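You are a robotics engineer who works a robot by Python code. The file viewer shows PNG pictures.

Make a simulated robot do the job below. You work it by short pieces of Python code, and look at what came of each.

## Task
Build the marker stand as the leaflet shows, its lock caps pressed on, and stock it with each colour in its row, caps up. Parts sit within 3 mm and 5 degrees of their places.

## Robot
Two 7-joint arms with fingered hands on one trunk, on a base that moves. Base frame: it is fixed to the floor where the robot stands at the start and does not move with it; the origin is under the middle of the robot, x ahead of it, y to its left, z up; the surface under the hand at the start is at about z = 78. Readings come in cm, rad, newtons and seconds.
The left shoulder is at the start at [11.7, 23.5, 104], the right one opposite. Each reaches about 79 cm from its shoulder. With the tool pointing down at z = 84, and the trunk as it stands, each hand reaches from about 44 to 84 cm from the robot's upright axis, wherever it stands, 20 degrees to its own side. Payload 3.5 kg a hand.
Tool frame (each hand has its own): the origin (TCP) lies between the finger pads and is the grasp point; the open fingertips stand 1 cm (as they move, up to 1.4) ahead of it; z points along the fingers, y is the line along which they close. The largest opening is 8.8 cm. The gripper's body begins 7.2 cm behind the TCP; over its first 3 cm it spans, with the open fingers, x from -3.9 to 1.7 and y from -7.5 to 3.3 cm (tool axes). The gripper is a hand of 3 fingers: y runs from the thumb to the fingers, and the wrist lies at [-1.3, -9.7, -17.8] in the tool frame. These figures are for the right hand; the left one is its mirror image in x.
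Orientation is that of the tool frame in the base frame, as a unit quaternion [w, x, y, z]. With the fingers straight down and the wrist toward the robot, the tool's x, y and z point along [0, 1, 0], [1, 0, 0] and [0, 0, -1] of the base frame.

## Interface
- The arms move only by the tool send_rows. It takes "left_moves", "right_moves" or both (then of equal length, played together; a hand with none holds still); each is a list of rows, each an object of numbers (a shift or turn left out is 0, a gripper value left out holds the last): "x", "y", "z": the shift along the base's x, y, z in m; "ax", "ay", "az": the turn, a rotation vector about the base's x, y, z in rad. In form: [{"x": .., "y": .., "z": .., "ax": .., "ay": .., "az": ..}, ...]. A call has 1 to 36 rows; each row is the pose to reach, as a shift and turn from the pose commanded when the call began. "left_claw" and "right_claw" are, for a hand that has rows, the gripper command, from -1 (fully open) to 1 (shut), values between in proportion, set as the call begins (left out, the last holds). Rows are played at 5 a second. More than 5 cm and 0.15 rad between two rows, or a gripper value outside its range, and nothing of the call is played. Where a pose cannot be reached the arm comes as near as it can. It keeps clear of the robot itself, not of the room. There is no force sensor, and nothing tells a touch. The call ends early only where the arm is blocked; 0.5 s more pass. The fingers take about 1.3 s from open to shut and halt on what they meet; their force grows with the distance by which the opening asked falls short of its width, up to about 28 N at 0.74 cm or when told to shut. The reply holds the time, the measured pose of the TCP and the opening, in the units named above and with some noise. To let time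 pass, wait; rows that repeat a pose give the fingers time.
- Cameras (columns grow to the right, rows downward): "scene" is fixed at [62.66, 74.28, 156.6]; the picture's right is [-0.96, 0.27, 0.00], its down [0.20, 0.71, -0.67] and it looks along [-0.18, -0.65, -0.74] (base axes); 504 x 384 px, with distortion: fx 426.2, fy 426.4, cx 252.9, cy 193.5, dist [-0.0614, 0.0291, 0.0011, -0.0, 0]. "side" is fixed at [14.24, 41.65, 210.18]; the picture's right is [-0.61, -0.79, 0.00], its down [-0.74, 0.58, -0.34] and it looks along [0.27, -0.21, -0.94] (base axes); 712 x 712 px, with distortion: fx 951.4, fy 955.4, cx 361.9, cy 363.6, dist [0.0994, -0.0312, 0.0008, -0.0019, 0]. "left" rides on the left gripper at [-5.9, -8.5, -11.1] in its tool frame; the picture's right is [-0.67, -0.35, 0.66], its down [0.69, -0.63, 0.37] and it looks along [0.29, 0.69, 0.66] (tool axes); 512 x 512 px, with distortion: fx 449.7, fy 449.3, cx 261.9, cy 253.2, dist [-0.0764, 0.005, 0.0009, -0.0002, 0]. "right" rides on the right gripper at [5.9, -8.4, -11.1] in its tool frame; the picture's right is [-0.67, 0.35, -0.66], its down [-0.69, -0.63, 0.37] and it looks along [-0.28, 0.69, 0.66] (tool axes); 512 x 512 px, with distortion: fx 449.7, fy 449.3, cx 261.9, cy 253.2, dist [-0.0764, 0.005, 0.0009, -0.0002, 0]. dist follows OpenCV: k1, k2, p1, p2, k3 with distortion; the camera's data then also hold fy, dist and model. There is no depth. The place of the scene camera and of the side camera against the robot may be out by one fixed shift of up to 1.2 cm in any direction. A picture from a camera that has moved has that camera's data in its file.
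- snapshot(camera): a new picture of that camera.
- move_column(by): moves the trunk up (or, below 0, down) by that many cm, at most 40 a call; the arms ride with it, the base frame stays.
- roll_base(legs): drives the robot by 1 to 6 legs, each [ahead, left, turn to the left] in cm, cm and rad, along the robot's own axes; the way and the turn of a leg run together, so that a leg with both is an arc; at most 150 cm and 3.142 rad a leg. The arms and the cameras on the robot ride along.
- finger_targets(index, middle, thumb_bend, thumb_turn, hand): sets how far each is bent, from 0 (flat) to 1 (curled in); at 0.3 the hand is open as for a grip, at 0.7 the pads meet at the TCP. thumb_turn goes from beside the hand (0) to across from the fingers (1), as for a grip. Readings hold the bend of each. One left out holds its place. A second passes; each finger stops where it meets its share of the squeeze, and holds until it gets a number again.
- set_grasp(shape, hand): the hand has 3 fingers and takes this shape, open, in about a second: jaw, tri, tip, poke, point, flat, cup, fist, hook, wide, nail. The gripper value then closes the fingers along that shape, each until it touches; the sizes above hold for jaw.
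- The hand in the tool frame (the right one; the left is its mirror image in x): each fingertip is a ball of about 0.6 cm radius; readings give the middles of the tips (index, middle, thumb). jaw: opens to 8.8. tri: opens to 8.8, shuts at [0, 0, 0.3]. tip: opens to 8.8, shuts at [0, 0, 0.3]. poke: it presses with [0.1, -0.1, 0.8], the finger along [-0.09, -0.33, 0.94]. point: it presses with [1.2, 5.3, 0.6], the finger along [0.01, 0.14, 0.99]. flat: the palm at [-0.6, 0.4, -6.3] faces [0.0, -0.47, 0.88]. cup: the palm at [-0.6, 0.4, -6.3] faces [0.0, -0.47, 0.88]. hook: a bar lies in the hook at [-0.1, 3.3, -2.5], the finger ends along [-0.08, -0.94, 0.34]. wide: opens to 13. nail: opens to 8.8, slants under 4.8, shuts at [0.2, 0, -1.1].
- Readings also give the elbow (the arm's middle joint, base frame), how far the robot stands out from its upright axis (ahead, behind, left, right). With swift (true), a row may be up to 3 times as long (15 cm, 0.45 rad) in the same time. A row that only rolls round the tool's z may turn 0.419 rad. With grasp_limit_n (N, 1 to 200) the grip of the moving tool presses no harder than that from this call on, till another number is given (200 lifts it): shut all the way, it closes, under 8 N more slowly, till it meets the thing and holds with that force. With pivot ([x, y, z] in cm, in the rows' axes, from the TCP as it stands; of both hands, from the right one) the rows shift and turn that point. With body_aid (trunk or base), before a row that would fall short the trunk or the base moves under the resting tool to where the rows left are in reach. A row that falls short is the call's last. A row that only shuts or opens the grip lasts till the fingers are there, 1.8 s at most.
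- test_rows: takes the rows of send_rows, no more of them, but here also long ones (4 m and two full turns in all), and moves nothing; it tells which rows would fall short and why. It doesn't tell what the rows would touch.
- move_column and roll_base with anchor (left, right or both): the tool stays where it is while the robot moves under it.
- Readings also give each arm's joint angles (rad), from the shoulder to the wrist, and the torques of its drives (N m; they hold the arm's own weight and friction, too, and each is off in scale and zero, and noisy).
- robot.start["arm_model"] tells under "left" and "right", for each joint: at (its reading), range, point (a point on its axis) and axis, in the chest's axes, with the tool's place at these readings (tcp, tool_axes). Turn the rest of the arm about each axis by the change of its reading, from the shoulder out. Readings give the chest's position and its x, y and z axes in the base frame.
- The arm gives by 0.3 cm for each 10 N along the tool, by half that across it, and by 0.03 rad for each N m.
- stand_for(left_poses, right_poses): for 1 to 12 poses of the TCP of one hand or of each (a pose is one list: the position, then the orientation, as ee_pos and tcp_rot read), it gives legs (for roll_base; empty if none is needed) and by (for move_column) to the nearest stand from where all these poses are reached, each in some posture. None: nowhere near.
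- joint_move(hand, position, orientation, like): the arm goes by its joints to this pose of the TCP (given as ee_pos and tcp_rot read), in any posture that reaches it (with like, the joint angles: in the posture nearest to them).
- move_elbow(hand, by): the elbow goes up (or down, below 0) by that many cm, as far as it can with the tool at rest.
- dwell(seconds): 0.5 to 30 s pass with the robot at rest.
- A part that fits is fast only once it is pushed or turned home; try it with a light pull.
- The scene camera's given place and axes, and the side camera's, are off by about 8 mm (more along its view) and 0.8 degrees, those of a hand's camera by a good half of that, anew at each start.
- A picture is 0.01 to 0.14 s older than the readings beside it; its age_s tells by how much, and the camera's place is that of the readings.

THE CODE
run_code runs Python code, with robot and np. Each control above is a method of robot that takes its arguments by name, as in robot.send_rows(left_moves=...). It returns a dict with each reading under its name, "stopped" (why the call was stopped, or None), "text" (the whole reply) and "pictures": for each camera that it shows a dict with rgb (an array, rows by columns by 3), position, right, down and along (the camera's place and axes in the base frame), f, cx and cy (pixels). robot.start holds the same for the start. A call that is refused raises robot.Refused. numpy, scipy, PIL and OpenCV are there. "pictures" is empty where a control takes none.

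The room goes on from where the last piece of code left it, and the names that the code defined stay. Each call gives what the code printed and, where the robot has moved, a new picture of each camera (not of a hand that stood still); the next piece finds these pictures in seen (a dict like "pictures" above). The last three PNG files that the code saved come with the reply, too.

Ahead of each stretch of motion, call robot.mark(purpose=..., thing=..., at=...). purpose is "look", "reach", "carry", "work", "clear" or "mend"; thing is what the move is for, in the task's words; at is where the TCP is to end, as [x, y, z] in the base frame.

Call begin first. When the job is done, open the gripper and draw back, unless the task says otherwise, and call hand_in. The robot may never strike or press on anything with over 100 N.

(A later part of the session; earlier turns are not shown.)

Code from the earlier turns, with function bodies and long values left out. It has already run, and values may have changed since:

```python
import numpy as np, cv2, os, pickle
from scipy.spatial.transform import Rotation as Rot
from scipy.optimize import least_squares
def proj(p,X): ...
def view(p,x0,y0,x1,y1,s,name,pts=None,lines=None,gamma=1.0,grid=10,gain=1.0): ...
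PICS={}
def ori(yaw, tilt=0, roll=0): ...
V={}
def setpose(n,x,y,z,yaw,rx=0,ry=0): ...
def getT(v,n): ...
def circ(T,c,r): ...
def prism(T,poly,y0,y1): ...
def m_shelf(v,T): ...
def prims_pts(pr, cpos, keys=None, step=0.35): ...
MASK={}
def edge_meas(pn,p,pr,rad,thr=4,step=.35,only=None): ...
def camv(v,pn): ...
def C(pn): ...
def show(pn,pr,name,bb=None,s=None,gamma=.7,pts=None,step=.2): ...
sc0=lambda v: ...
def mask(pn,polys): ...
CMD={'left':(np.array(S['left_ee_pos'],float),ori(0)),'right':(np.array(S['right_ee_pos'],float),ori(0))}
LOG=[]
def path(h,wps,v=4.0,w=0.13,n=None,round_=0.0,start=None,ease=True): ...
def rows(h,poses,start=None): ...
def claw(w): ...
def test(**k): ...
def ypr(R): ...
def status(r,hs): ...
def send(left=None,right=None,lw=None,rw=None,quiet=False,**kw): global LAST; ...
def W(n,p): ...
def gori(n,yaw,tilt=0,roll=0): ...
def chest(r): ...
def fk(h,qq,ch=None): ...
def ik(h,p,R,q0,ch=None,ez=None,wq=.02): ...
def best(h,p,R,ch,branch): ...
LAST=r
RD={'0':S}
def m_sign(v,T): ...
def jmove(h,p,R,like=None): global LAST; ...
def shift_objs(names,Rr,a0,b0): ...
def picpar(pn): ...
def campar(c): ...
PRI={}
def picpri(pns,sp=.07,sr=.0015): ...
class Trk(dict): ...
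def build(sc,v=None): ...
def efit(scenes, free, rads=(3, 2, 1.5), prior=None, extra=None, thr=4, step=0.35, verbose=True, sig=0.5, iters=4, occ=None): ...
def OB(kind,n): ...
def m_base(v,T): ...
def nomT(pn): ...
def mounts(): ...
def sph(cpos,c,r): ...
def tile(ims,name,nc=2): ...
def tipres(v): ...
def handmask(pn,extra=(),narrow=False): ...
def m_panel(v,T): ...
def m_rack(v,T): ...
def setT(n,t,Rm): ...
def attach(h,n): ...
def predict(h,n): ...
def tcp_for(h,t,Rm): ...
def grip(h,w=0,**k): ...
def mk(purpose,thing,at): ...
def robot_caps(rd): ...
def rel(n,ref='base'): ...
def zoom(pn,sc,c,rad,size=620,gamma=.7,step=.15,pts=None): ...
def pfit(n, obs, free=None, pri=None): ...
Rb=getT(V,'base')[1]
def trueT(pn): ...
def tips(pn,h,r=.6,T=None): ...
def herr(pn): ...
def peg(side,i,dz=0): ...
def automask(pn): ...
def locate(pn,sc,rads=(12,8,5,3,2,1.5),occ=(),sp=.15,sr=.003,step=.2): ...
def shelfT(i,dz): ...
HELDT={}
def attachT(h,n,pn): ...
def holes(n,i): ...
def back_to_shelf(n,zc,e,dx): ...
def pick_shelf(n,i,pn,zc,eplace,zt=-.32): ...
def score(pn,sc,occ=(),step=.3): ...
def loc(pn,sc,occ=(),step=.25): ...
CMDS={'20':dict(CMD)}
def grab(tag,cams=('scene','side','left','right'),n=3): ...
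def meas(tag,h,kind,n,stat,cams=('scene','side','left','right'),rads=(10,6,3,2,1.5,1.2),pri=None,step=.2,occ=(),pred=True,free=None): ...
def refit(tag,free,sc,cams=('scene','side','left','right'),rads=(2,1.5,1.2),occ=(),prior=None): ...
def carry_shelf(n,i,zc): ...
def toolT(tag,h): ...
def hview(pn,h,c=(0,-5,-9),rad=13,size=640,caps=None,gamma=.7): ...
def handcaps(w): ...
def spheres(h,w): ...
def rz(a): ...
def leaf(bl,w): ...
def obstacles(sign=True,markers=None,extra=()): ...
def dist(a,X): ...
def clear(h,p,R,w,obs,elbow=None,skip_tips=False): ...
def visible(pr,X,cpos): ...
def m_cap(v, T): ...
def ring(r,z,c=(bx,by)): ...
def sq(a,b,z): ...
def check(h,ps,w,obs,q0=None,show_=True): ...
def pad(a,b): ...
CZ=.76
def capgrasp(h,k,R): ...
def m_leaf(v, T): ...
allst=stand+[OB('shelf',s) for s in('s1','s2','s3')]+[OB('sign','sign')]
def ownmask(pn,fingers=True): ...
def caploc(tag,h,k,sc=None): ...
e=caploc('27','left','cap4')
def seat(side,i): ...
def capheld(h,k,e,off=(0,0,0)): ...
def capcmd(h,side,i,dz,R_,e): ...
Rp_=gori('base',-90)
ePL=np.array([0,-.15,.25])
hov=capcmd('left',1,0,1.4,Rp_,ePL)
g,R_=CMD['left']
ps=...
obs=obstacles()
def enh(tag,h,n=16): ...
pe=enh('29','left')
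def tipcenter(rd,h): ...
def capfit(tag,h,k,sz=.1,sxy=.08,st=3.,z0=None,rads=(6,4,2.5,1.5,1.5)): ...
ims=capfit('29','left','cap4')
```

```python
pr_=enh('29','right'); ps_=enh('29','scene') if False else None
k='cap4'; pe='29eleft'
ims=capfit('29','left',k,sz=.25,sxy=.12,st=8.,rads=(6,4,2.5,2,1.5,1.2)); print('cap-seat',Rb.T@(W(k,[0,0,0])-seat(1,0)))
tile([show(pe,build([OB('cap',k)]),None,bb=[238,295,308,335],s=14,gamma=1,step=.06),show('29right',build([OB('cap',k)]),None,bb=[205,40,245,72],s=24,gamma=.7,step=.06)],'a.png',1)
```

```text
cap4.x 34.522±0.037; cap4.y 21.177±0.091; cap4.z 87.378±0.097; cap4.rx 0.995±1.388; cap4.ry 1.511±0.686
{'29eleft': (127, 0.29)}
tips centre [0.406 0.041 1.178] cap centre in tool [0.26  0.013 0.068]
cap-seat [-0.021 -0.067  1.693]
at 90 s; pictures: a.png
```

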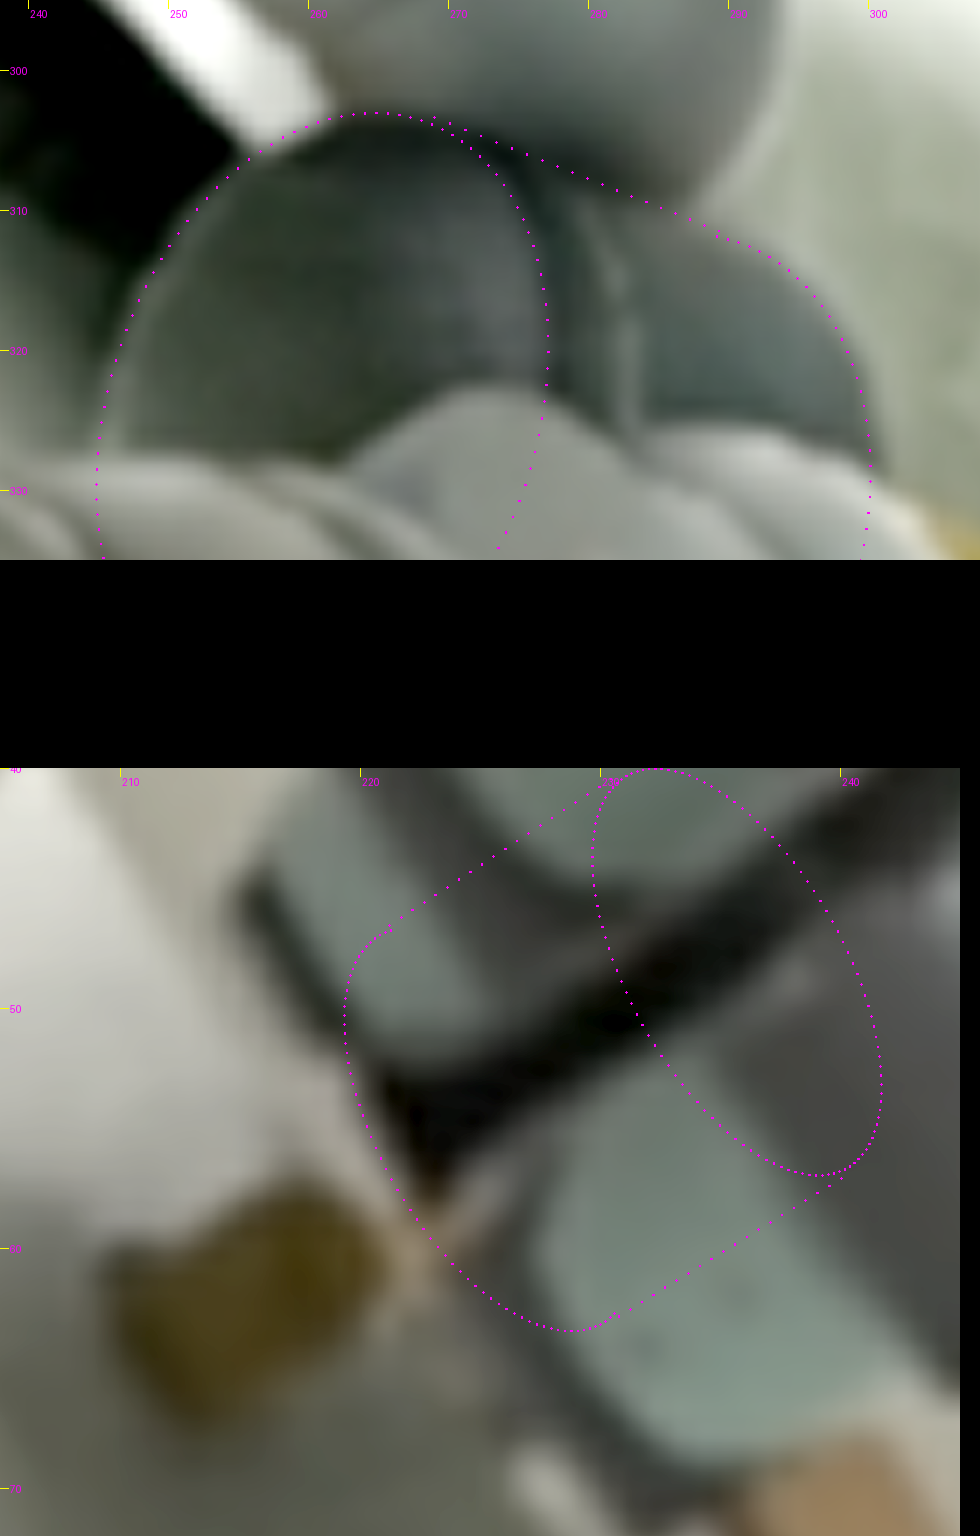

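```python
d=Rb@np.array([.04,.03,0]); p0,R_=CMD['left']
r=send(left=path('left',[(p0+d-[0,0,.6],R_,.6),(p0+d-[0,0,1.6],R_,.3)],ease=False)); grab('30',n=4)
for c in ('left','right'): loc('30'+c,allst)
herr('30left'); enh('30','left')
ims=capfit('30','left',k,sz=.25,sxy=.12,st=8.,rads=(8,5,2.5,2,1.5,1.2)); print('cap-seat',Rb.T@(W(k,[0,0,0])-seat(1,0)))
tile(ims+[zoom('30'+c,[OB('cap','cap4')],W('cap4',[0,0,.3]),2.2,size=630,gamma=.5,step=.06) for c in('right','scene')],'a.png')
```

```text
left t=91.8 [34.33 21.46 86.49] err [-0.025 -0.084  0.195] [ 0.11 -0.12 -0.02] w 1.1 tips [[-0.45, 0.85, 0.22], [0.98, 1.07, 0.26], [-0.04, -1.05, 0.23]] 
   q [1.164, 1.011, -0.613, 1.99, 2.232, -1.637, -0.08] tq [11.6, 4.69, 4.34, 0.25, 0.17, 0.27, 0.05] elb [21.03, 53.72, 95.49]
30left true [34.327 21.258 86.53 ] true-cmd [-0.028 -0.286  0.234] [ 0.024 -0.378 -0.036]
cap4.x 34.584±0.037; cap4.y 21.142±0.088; cap4.z 85.685±0.094; cap4.rx -1.858±1.425; cap4.ry 0.996±0.726
{'30eleft': (130, 0.37)}
tips centre [0.406 0.041 1.178] cap centre in tool [0.278 0.062 0.086]
cap-seat [ 0.045 -0.096  0.   ]
at 92 s; pictures: scene, left, side, a.png
```

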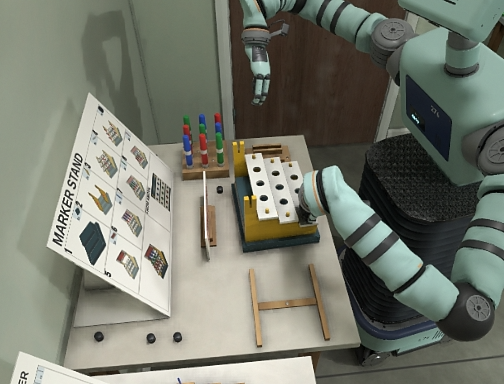

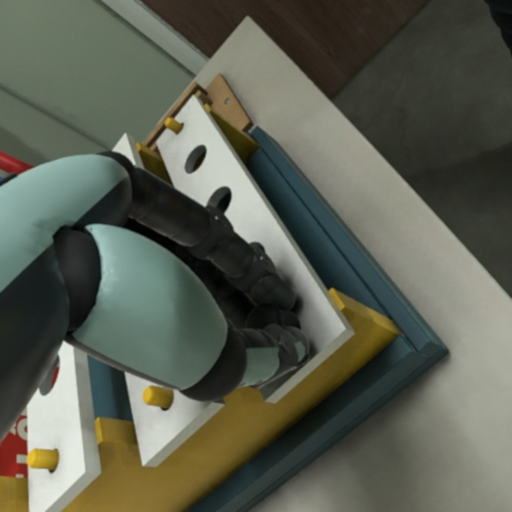

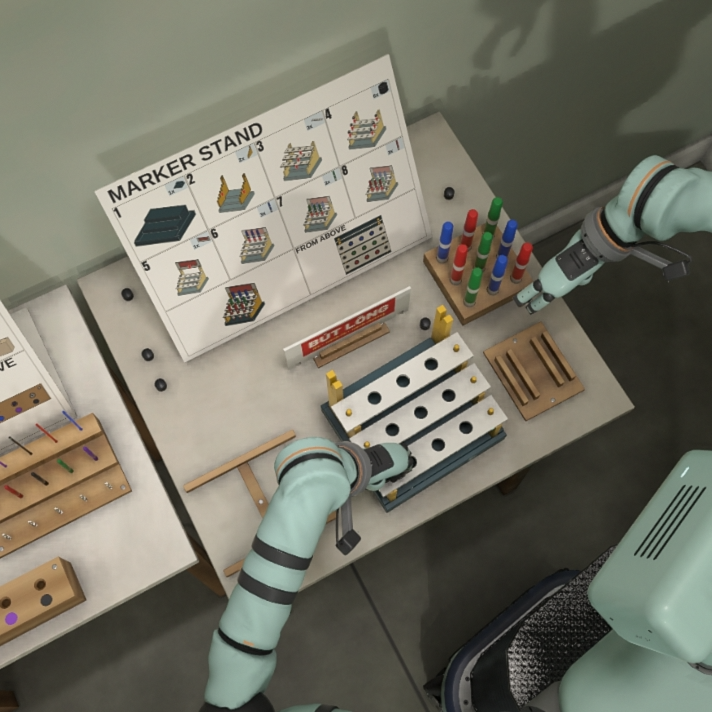

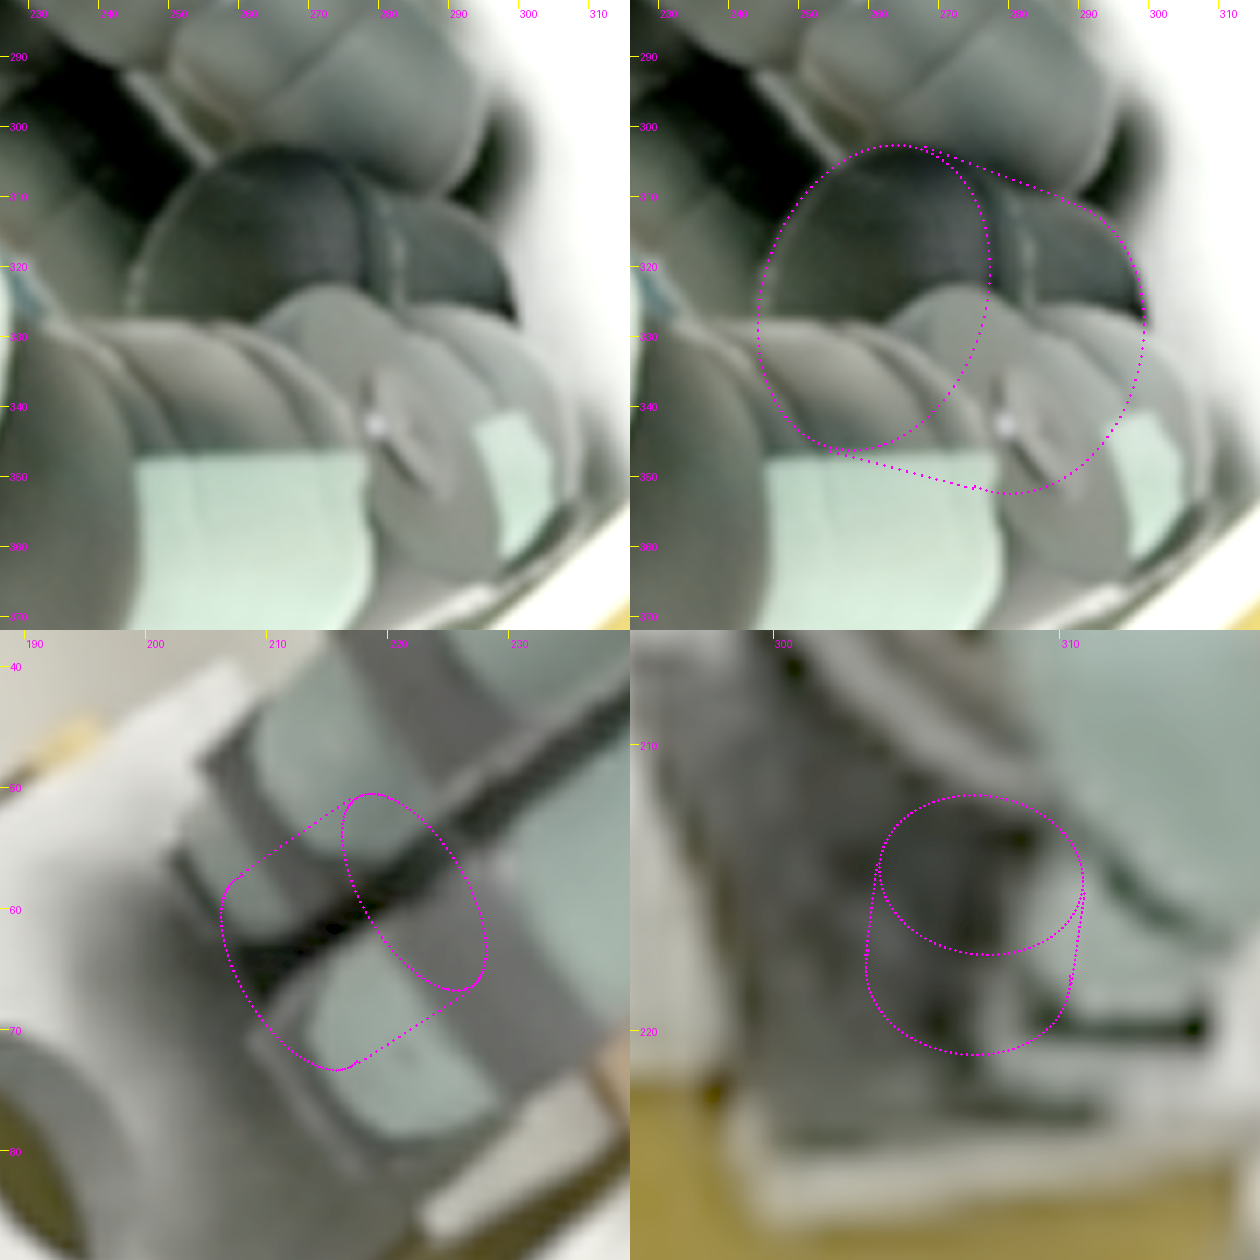

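```python
p0,R_=CMD['left']; e=herr('30left')
mk('work','press the first lock cap home',p0+[0,0,1.0])
r=send(left=[(p0,R_)]*2,lw=2.4,quiet=True)
ctr=seat(1,0)-R_.apply([.2,.13,0])-e; ctr[2]=p0[2]+1.65
r=send(left=path('left',[(p0+[0,0,1.1],R_,.8),(ctr,R_,.8)],ease=False)); grab('31',n=6)
for c in ('left','right'): loc('31'+c,allst)
herr('31left'); ownmask('31left',fingers=False); setpose(k,*seat(1,0),0)
efit({'31left':[OB('cap',k)]},[k+'.z',k+'.x',k+'.y'],rads=(5,3,2,1.5),step=.04,prior={k+'.x':.05,k+'.y':.05},sig=1); print('cap-seat',Rb.T@(W(k,[0,0,0])-seat(1,0)))
tile([zoom('31'+c,[OB('cap','cap4')],W('cap4',[0,0,.6]),1.8,size=630,gamma=.5,step=.06) for c in('left','right','scene','side')],'a.png')
```

```text
30left true [34.327 21.258 86.53 ] true-cmd [-0.028 -0.286  0.234] [ 0.024 -0.378 -0.036]
left t=94.1 [34.21 21.6  88.09] err [-0.183 -0.079  0.145] [ 0.11 -0.12 -0.02] w 2.47 tips [[-0.47, 1.75, 0.28], [1.0, 1.65, 0.34], [0.02, -1.85, 0.17]] 
   q [1.203, 1.028, -0.609, 1.988, 2.274, -1.651, -0.059] tq [11.36, 5.05, 4.77, -0.25, 0.21, 0.25, 0.03] elb [21.19, 53.47, 96.51]
31left true [34.363 21.31  88.121] true-cmd [-0.031 -0.369  0.176] [ 0.05  -0.227 -0.061]
cap4.z 85.731±0.045; cap4.x 34.557±0.015; cap4.y 21.217±0.034
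{'31left': (196, 0.18)}
cap-seat [ 0.01  -0.024  0.046]
at 94 s; pictures: scene, left, side, a.png
```

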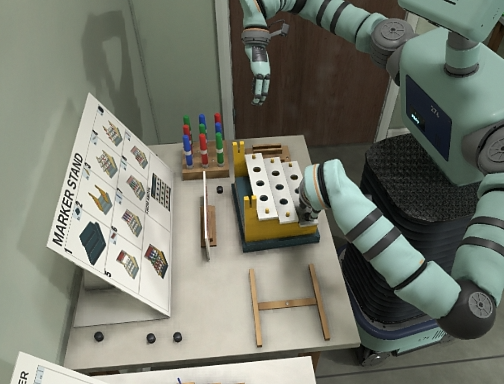

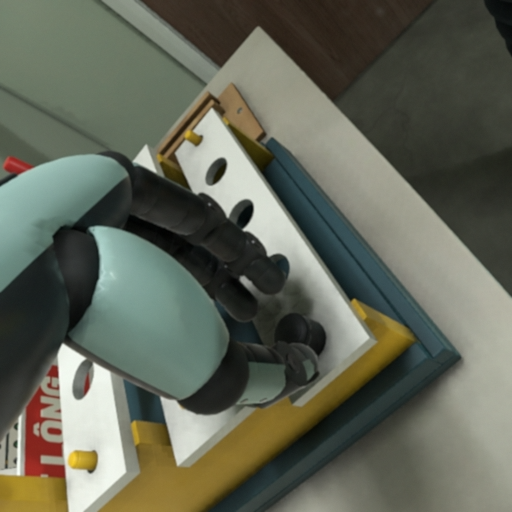

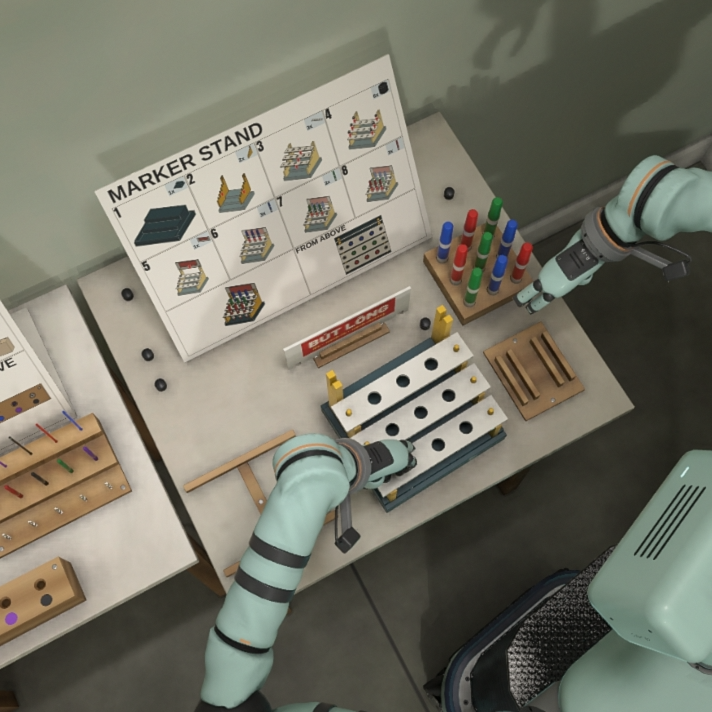

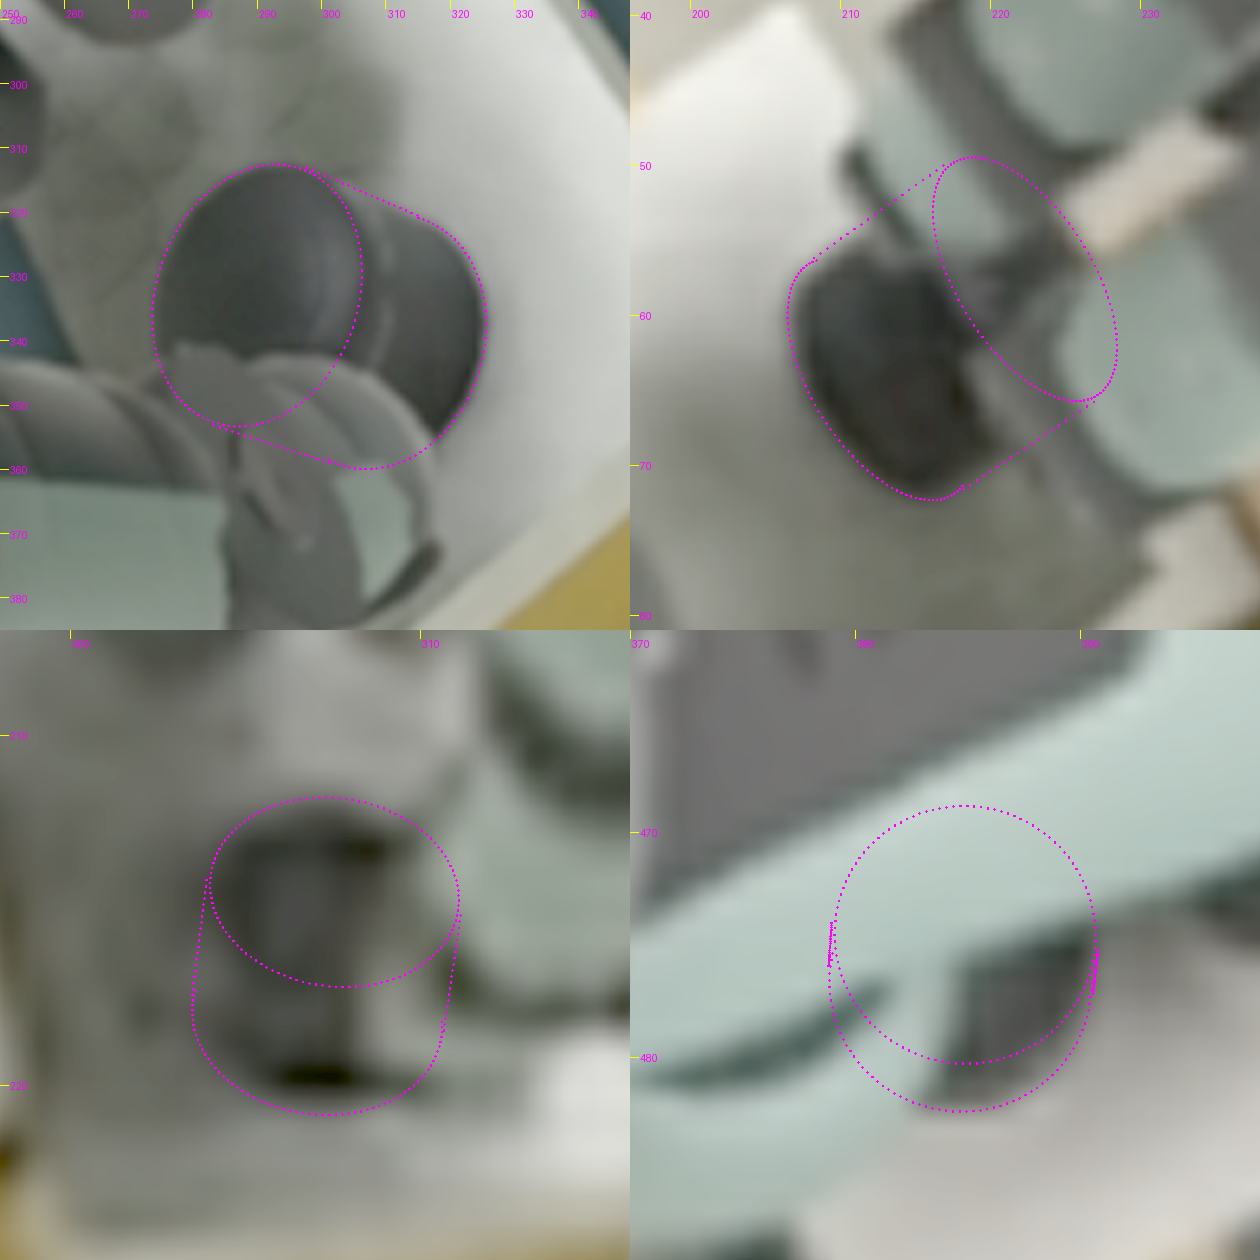

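```python
def force(h,r1,r0):
    x=np.array(r1[h+'_joint angles']); ch=chest(r1); t,R_,_=fk(h,x,ch)
    J=np.array([(fk(h,x+1e-4*np.eye(7)[i],ch)[0]-t)/1e-4/100 for i in range(7)])
    dt=np.array(r1[h+'_joint torques'])-r0[h+'_joint torques']; w=1/np.array([.6,.5,.4,.35,.12,.1,.06])
    F=-np.linalg.lstsq(J*w[:,None],dt*w,rcond=None)[0]; return np.round(F,1)
print('panel press',force('right',RD['9'],RD['7']))
r0=grip('left',0,grasp_limit_n=20); p0,R_=CMD['left']
r=send(left=path('left',[(p0-[0,0,1.05],R_)],n=5,ease=False)+[(p0-[0,0,1.05],R_)]); print('force',force('left',r,r0)); grab('32',n=4)
for c in ('left','right'): loc('32'+c,allst)
herr('32left')
tile([zoom('32'+c,[OB('cap','cap4')],W('cap4',[0,0,.6]),2.2,size=630,gamma=.5,step=.06) for c in('left','right')],'a.png')
```

```text
panel press [-0.9  1.1  8.9]
left t=96.0 [34.23 21.61 88.12] err [-0.163 -0.069  0.175] [ 0.11 -0.12 -0.02] w 0.0 tips [[-0.45, 0.27, 0.31], [0.9, 0.17, 0.28], [-0.03, -0.46, 0.21]] 
   q [1.203, 1.028, -0.609, 1.988, 2.276, -1.651, -0.059] tq [11.43, 5.05, 4.92, 0.09, 0.22, 0.3, 0.05] elb [21.19, 53.47, 96.51]
left t=97.4 [34.2  21.55 87.67] err [-0.193 -0.129  0.775] [ 0.1  -0.23 -0.02] w 0.0 tips [[-0.65, 0.15, 0.32], [0.66, -0.06, 0.24], [0.07, -0.17, 0.07]] 
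   q [1.189, 1.023, -0.611, 1.984, 2.262, -1.644, -0.073] tq [6.11, 4.74, -0.5, -1.29, -1.06, -1.17, -0.13] elb [21.1, 53.73, 96.19]
force [-1.9  0.2 16.9]
32left true [34.267 21.28  87.764] true-cmd [-0.126 -0.399  0.869] [-0.068 -0.373 -0.074]
at 97 s; pictures: scene, left, side, a.png
```

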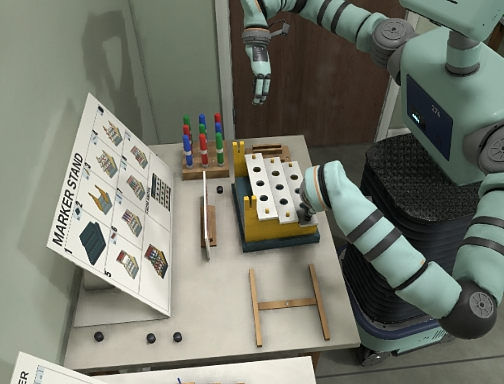

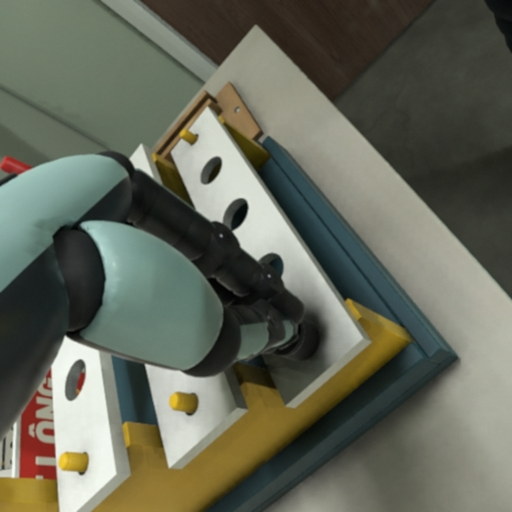

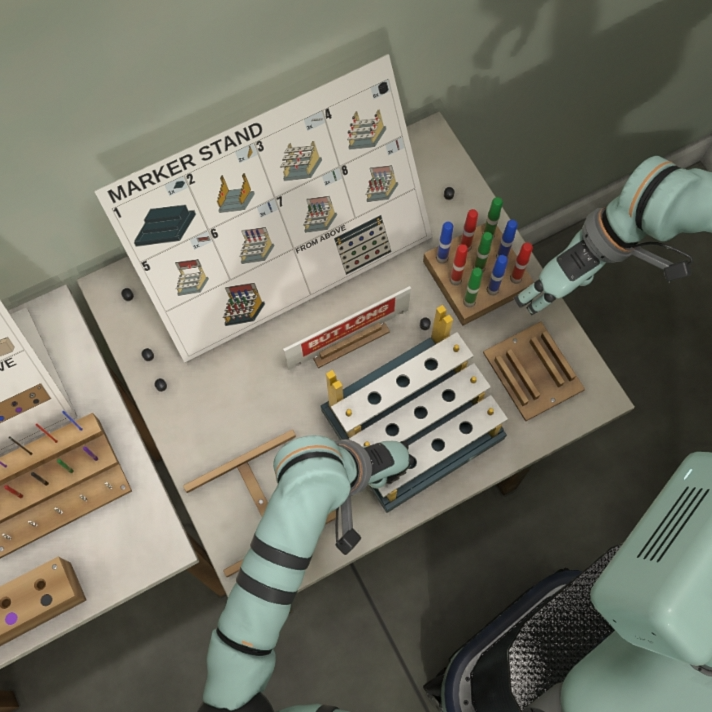

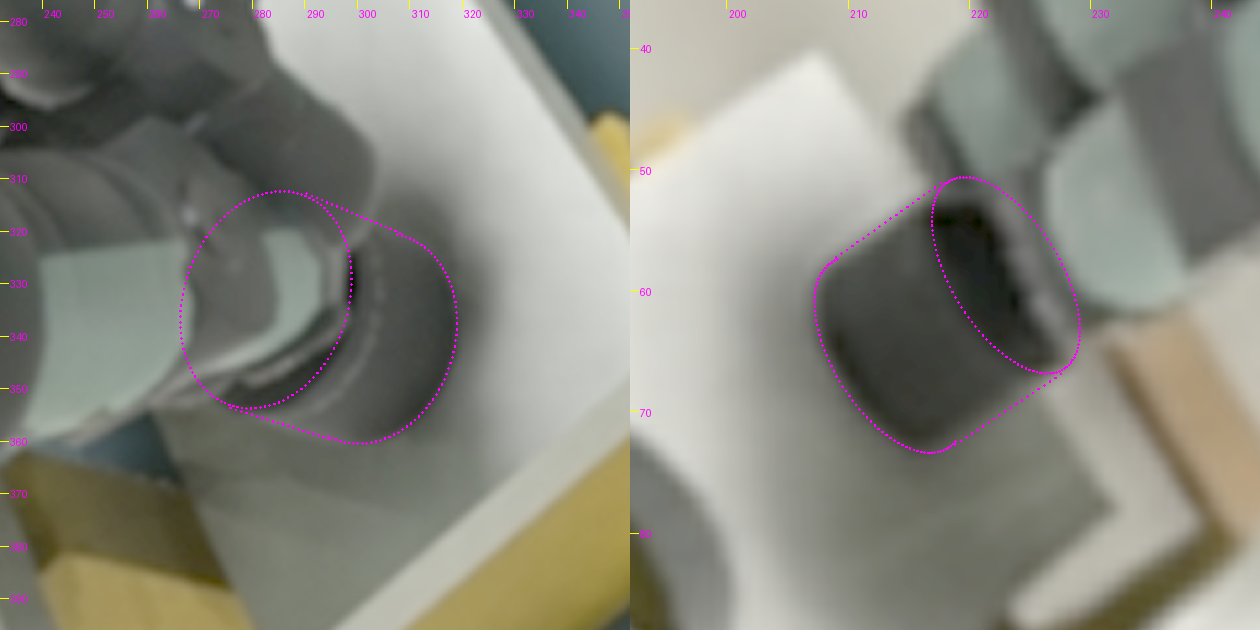

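```python
def capz(tag,k,side,i,cams=('left','right')):
    setpose(k,*seat(side,i),0); V[k+'.z']+=.03; pns=[tag+c for c in cams]
    for pn in pns:
        if PICS[pn][0] in('left','right'): ownmask(pn,fingers=False)
        else: MASK.pop(pn,None)
    low=lambda v:[a for a in m_cap(v,getT(v,k))[:2]]
    efit({pn:[low] for pn in pns},[k+'.z',k+'.x',k+'.y'],rads=(3,2,1.5),step=.04,prior={k+'.x':.08,k+'.y':.08},sig=1,verbose=False); print(tag,k,'cap-seat',Rb.T@(W(k,[0,0,0])-seat(side,i)))
capz('31',k,1,0); capz('32',k,1,0)
p1_,R_=CMD['left']
r=send(left=path('left',[(p1_-[0,0,.42],R_)],n=2,ease=False)+[(p1_-[0,0,.42],R_)]); print('force',force('left',r,r0)); grab('33',n=4)
for c in ('left','right'): loc('33'+c,allst)
herr('33left'); capz('33',k,1,0)
tile([zoom('33'+c,[OB('cap','cap4')],W('cap4',[0,0,.6]),2.2,size=630,gamma=.5,step=.06) for c in('left','right')],'a.png')
```

```text
31 cap4 cap-seat [ 0.016 -0.026  0.041]
32 cap4 cap-seat [-0.012 -0.016  0.044]
left t=98.1 [34.17 21.55 87.64] err [-0.223 -0.129  1.165] [-0.01 -0.11 -0.02] w 0.0 tips [[-0.65, 0.15, 0.32], [0.66, -0.06, 0.24], [0.07, -0.17, 0.07]] 
   q [1.189, 1.021, -0.613, 1.979, 2.264, -1.644, -0.075] tq [2.38, 4.32, -3.14, -1.04, -1.29, -1.52, -0.12] elb [21.03, 53.73, 96.28]
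force [-0.9  2.  25. ]
33left true [34.246 21.275 87.744] true-cmd [-0.147 -0.404  1.269] [-0.13  -0.217 -0.033]
33 cap4 cap-seat [-0.01  -0.019  0.043]
at 98 s; pictures: scene, side, a.png
```

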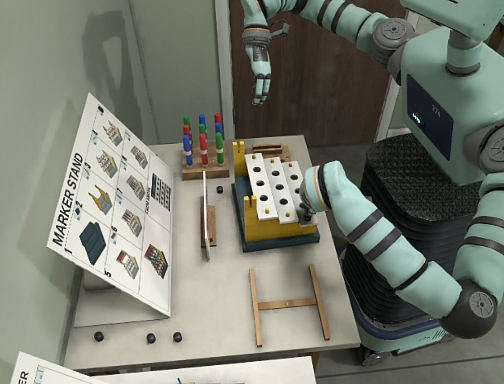

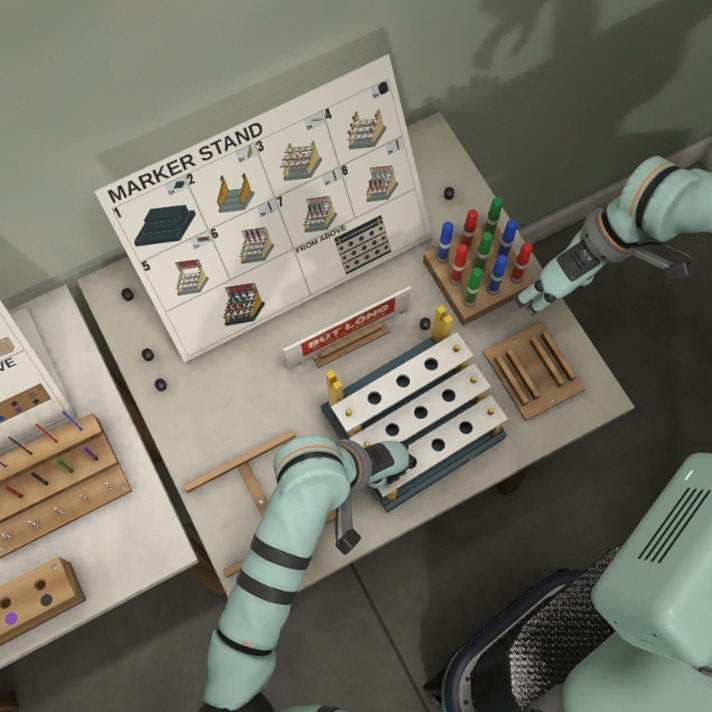

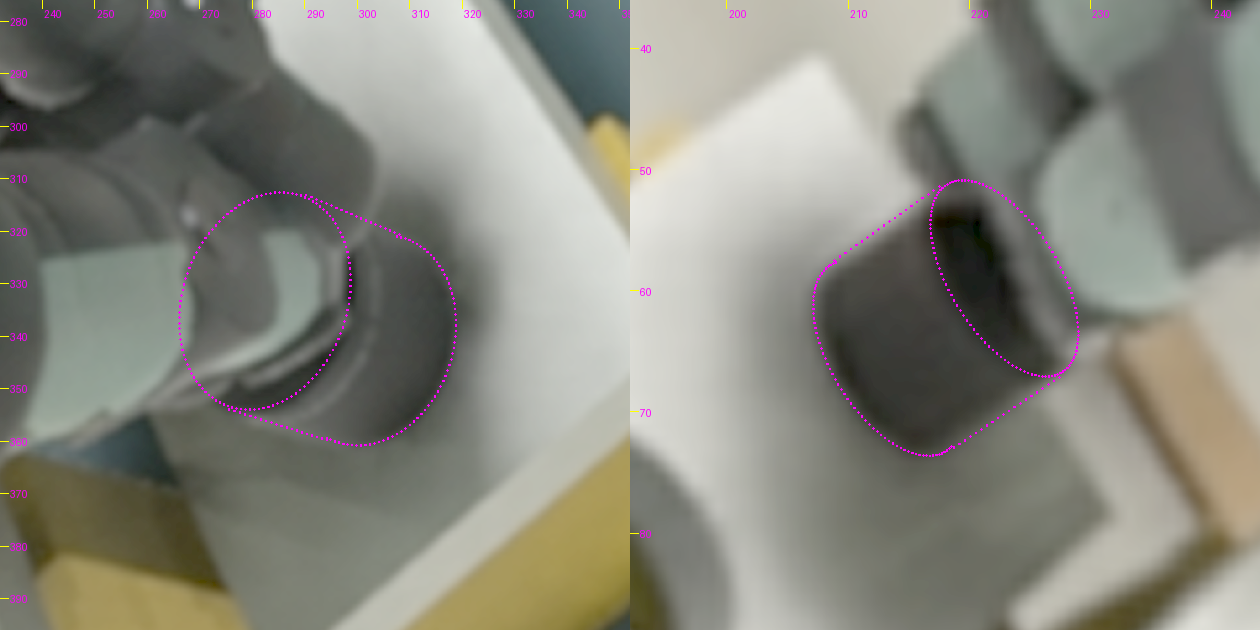

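```python
mk('work','light pull on the first lock cap',p0-[0,0,1.5])
R_=CMD['left'][1]
r=send(left=path('left',[(p0-[0,0,.15],R_)],n=2,ease=False),quiet=True)
gp=p0-[0,0,1.5]+Rb@[-.03,.0,0]
r=send(left=[(p0-[0,0,.1],R_)]*2+path('left',[(gp,R_)],n=3,start=(p0-[0,0,.1],R_)),lw=2.5,quiet=True)
r0=grip('left',0,grasp_limit_n=5); grab('34',n=4)
r=send(left=path('left',[(gp+[0,0,.38],R_)],n=2,ease=False)); print('force',force('left',r,r0)); grab('35',n=4)
for tag in ('34','35'):
    for c in ('left','right'): loc(tag+c,[OB('base','base'),OB('panel','p2'),OB('shelf','s3'),OB('sign','sign')],occ=[OB('panel','p1'),OB('shelf','s1'),OB('shelf','s2')])
    herr(tag+'left')
tile([zoom(t+c,[OB('cap','cap4')]+allst,W('cap4',[0,0,0]),3.5,size=630,gamma=.6,step=.1) for t in('34','35') for c in('left','right')],'a.png')
```

```text
left t=102.6 [34.38 21.56 86.73] err [ 0.017 -0.122  0.285] [ 0.13  0.34 -0.02] w 0.95 tips [[-0.46, 1.12, 0.36], [0.93, 1.18, 0.29], [-0.03, -1.12, 0.36]] 
   q [1.161, 1.005, -0.602, 1.979, 2.244, -1.655, -0.077] tq [11.67, 4.57, 4.94, 0.18, 0.25, 0.36, 0.07] elb [20.8, 53.63, 95.47]
left t=103.3 [34.44 21.46 86.88] err [ 0.077 -0.222  0.055] [ 0.13  0.22 -0.02] w 0.94 tips [[-0.5, 0.95, 0.32], [1.04, 1.08, 0.24], [-0.03, -1.12, 0.36]] 
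   q [1.169, 1.005, -0.604, 1.981, 2.25, -1.656, -0.07] tq [12.05, 4.41, 5.23, 0.52, 0.39, 0.45, 0.09] elb [21.07, 53.18, 95.42]
force [ 0.5  0.  -1. ]
34left true [34.509 21.332 86.646] true-cmd [ 0.145 -0.35  -0.179] [-0.065  0.158 -0.233]
35left true [34.5   21.209 86.721] true-cmd [ 0.136 -0.473 -0.104] [-0.596 -0.176 -0.09 ]
at 104 s; pictures: scene, left, side, a.png
```

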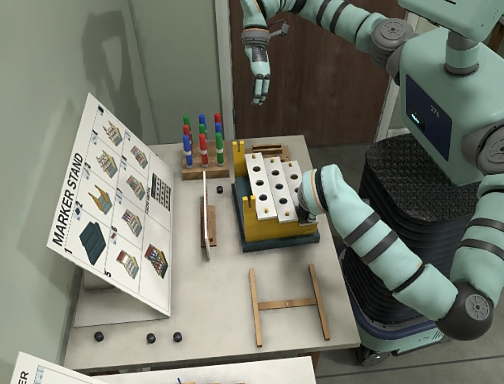

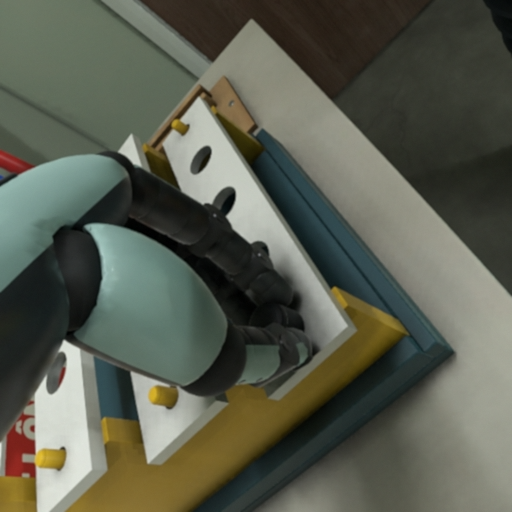

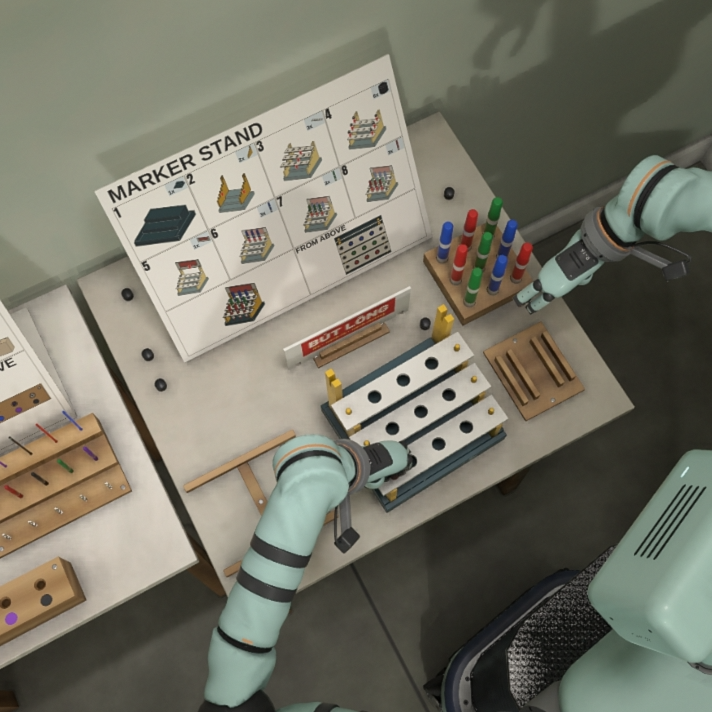

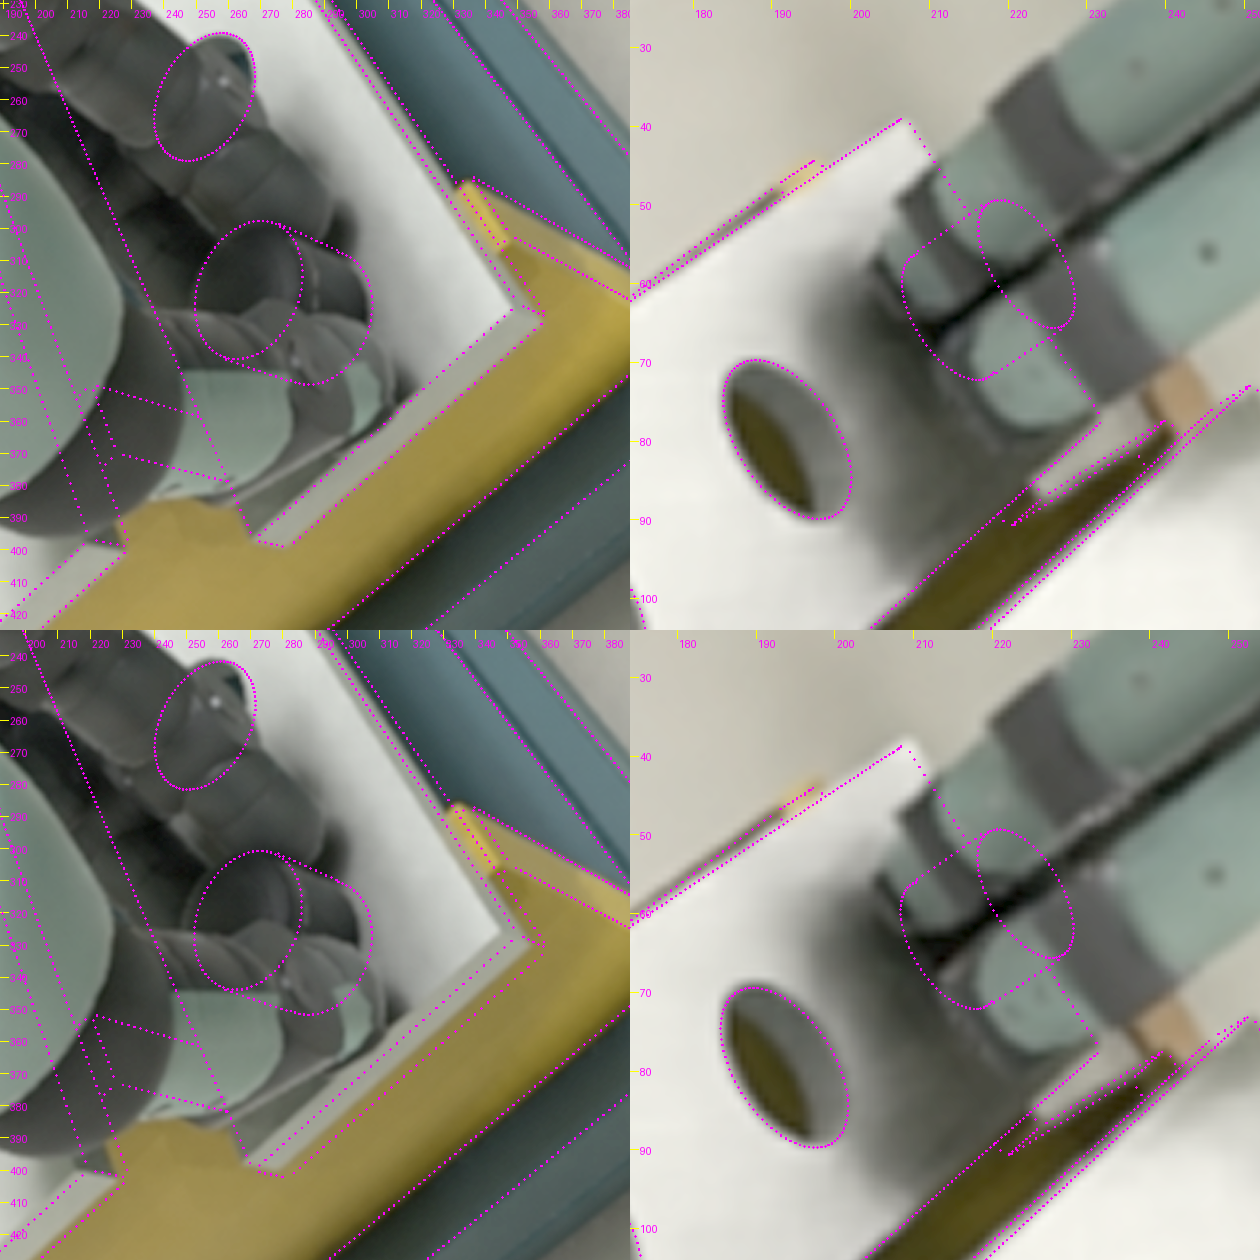

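```python
a=cv2.cvtColor(PICS['34left'][1]['rgb'],cv2.COLOR_RGB2GRAY); b=cv2.cvtColor(PICS['35left'][1]['rgb'],cv2.COLOR_RGB2GRAY)
pts=dict(cap=(282,315),shelf_corner=(349,326),shelf_corner2=(270,395),panel_front=(335,290),peg2=(160,396),peg3=(50,458),base_corner=(452,352),base_rim=(432,352),table_corner=(250,19),rack=(225,80),right_peg=(178,125))
p_,st_,_=cv2.calcOpticalFlowPyrLK(a,b,np.array(list(pts.values()),np.float32),None,winSize=(15,15),maxLevel=2)
for k_,u,w_ in zip(pts,pts.values(),p_): print(k_,np.round(w_-u,2))
a=cv2.cvtColor(PICS['34right'][1]['rgb'],cv2.COLOR_RGB2GRAY); b=cv2.cvtColor(PICS['35right'][1]['rgb'],cv2.COLOR_RGB2GRAY)
pts=dict(finger=(215,62),shelf_corner=(207,40),panel_front=(194,45),hole=(192,80),base_corner=(10,166),post=(362,132),peg2=(260,95))
p_,st_,_=cv2.calcOpticalFlowPyrLK(a,b,np.array(list(pts.values()),np.float32),None,winSize=(11,11),maxLevel=1)
for k_,u,w_ in zip(pts,pts.values(),p_): print('R',k_,np.round(w_-u,2))
```

```text
cap [-0.35  0.68]
shelf_corner [-0.99  0.42]
shelf_corner2 [0.5 0.7]
panel_front [-0.08  0.55]
peg2 [1.56 1.84]
peg3 [4.18 1.72]
base_corner [4.67 2.94]
base_rim [3.39 3.12]
table_corner [2.32 2.01]
rack [2.61 1.82]
right_peg [3.29 1.85]
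R finger [ 2.83 -1.21]
R shelf_corner [ 2.26 -1.71]
R panel_front [ 2.05 -1.14]
R hole [2.55 0.49]
R base_corner [-0.2  -0.29]
R post [ 0.46 -0.02]
R peg2 [1.94 0.09]
at 104 s; pictures: none, as the robot has not moved
```

```python
R_=CMD['left'][1]
mk('clear','first lock cap',gp+[0,0,10])
r=send(left=[(gp-[0,0,.1],R_)]*2,quiet=True)
r=send(left=[(gp,R_)]*2,lw=2.8,quiet=True)
ps=path('left',[(gp+[0,0,2],R_,1.5),(gp+[0,5,11],ori(-60),3.)],round_=.5); check('left',ps[1:],2.8,obs)
r=send(left=ps); grab('36')
setpose('cap4',*seat(1,0),0); V['cap4.z']+=.04
mk('reach','lock caps at the far side of the table',[66.1,37,79.3])
def rebase(r0,r1):
    a=np.array(r0['robot x, y, heading']); b=np.array(r1['robot x, y, heading']); Rz=Rot.from_euler('z',b[2]-a[2])
    for h in CMD:
        p_,R_=CMD[h]; CMD[h]=(Rz.apply(p_-[a[0],a[1],0])+[b[0],b[1],0],Rz*R_)
    status(r1,list(CMD))
r0=LAST; r=robot.roll_base(legs=[[13.2,9.0,-0.175]]); LAST=r; LOG.append(r); print(r['text']); rebase(r0,r); grab('37')
```

```text
left rows 7 min clearance (0.88, 's1', 0, 0) ik err 0.00 margin 0.37 q [ 1.291  1.351 -0.507  2.144  2.198 -1.533  0.529] elbow [ 16.75   58.466 104.499]
left t=107.5 [34.42 26.65 97.65] err [ 0.057 -0.032  0.205] [0.08 0.14 0.13] w 2.7 tips [[-0.49, 2.01, 0.33], [0.96, 2.05, 0.41], [0.03, -2.01, 0.29]] 
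   q [1.326, 1.365, -0.532, 2.155, 2.208, -1.524, 0.543] tq [9.64, 4.63, 4.37, -1.88, 0.1, 0.17, 0.04] elb [16.53, 58.66, 104.81]
time: 109.5
left_ee_pos: [50.26, 26.04, 97.54]
left_tcp_rot: [-0.001, 0.985, 0.173, -0.001]
left_grip_width: 2.7
left_shape: jaw
left_bend: [0.58, 0.57, 0.58, 1.0]
left_fingertips: [[-0.49, 2.01, 0.33], [0.96, 2.05, 0.41], [0.03, -2.01, 0.29]]
left_joint angles: [1.325, 1.365, -0.532, 2.155, 2.208, -1.524, 0.541]
left_joint torques: [9.12, 5.26, 4.47, -1.55, -0.1, 0.28, 0.04]
left_elbow: [38.22, 60.84, 105.3]
right_ee_pos: [48.09, -7.6, 99.1]
right_tcp_rot: [0.087, 0.143, 0.986, -0.012]
right_grip_width: 3.06
right_shape: jaw
right_bend: [0.56, 0.55, 0.56, 1.0]
right_fingertips: [[0.48, 2.16, 0.29], [-0.89, 2.16, 0.35], [0.0, -2.24, 0.27]]
right_joint angles: [1.562, 1.41, -0.824, 1.969, 2.393, -1.405, -0.148]
right_joint torques: [9.5, 4.84, 5.78, -1.47, 0.1, 0.35, 0.06]
right_elbow: [22.37, -34.29, 109.13]
trunk travel left (down, up): [-12.5, 32.9]
robot x, y, heading: [1.68, 18.06, -0.177]
stands out: [52.2, 25.0, 55.5, 54.5]
chest position: [7.56, 17.02, 103.84]
chest axes: [[0.9438, -0.1678, -0.2847], [0.1751, 0.9846, 0.0001], [0.2803, -0.0499, 0.9586]]
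left t=109.5 [50.26 26.04 97.54] err [ 0.118 -0.207  0.095] [0.09 0.13 0.06] w 2.7 tips [[-0.49, 2.01, 0.33], [0.96, 2.05, 0.41], [0.03, -2.01, 0.29]] 
   q [1.325, 1.365, -0.532, 2.155, 2.208, -1.524, 0.541] tq [9.12, 5.26, 4.47, -1.55, -0.1, 0.28, 0.04] elb [38.22, 60.84, 105.3]
right t=109.5 [48.09 -7.6  99.1 ] err [ 0.299 -0.051  0.1  ] [ 0.05 -0.09 -0.19] w 3.06 tips [[0.48, 2.16, 0.29], [-0.89, 2.16, 0.35], [0.0, -2.24, 0.27]] 
   q [1.562, 1.41, -0.824, 1.969, 2.393, -1.405, -0.148] tq [9.5, 4.84, 5.78, -1.47, 0.1, 0.35, 0.06] elb [22.37, -34.29, 109.13]
at 109 s; pictures: scene, right, left, side
```

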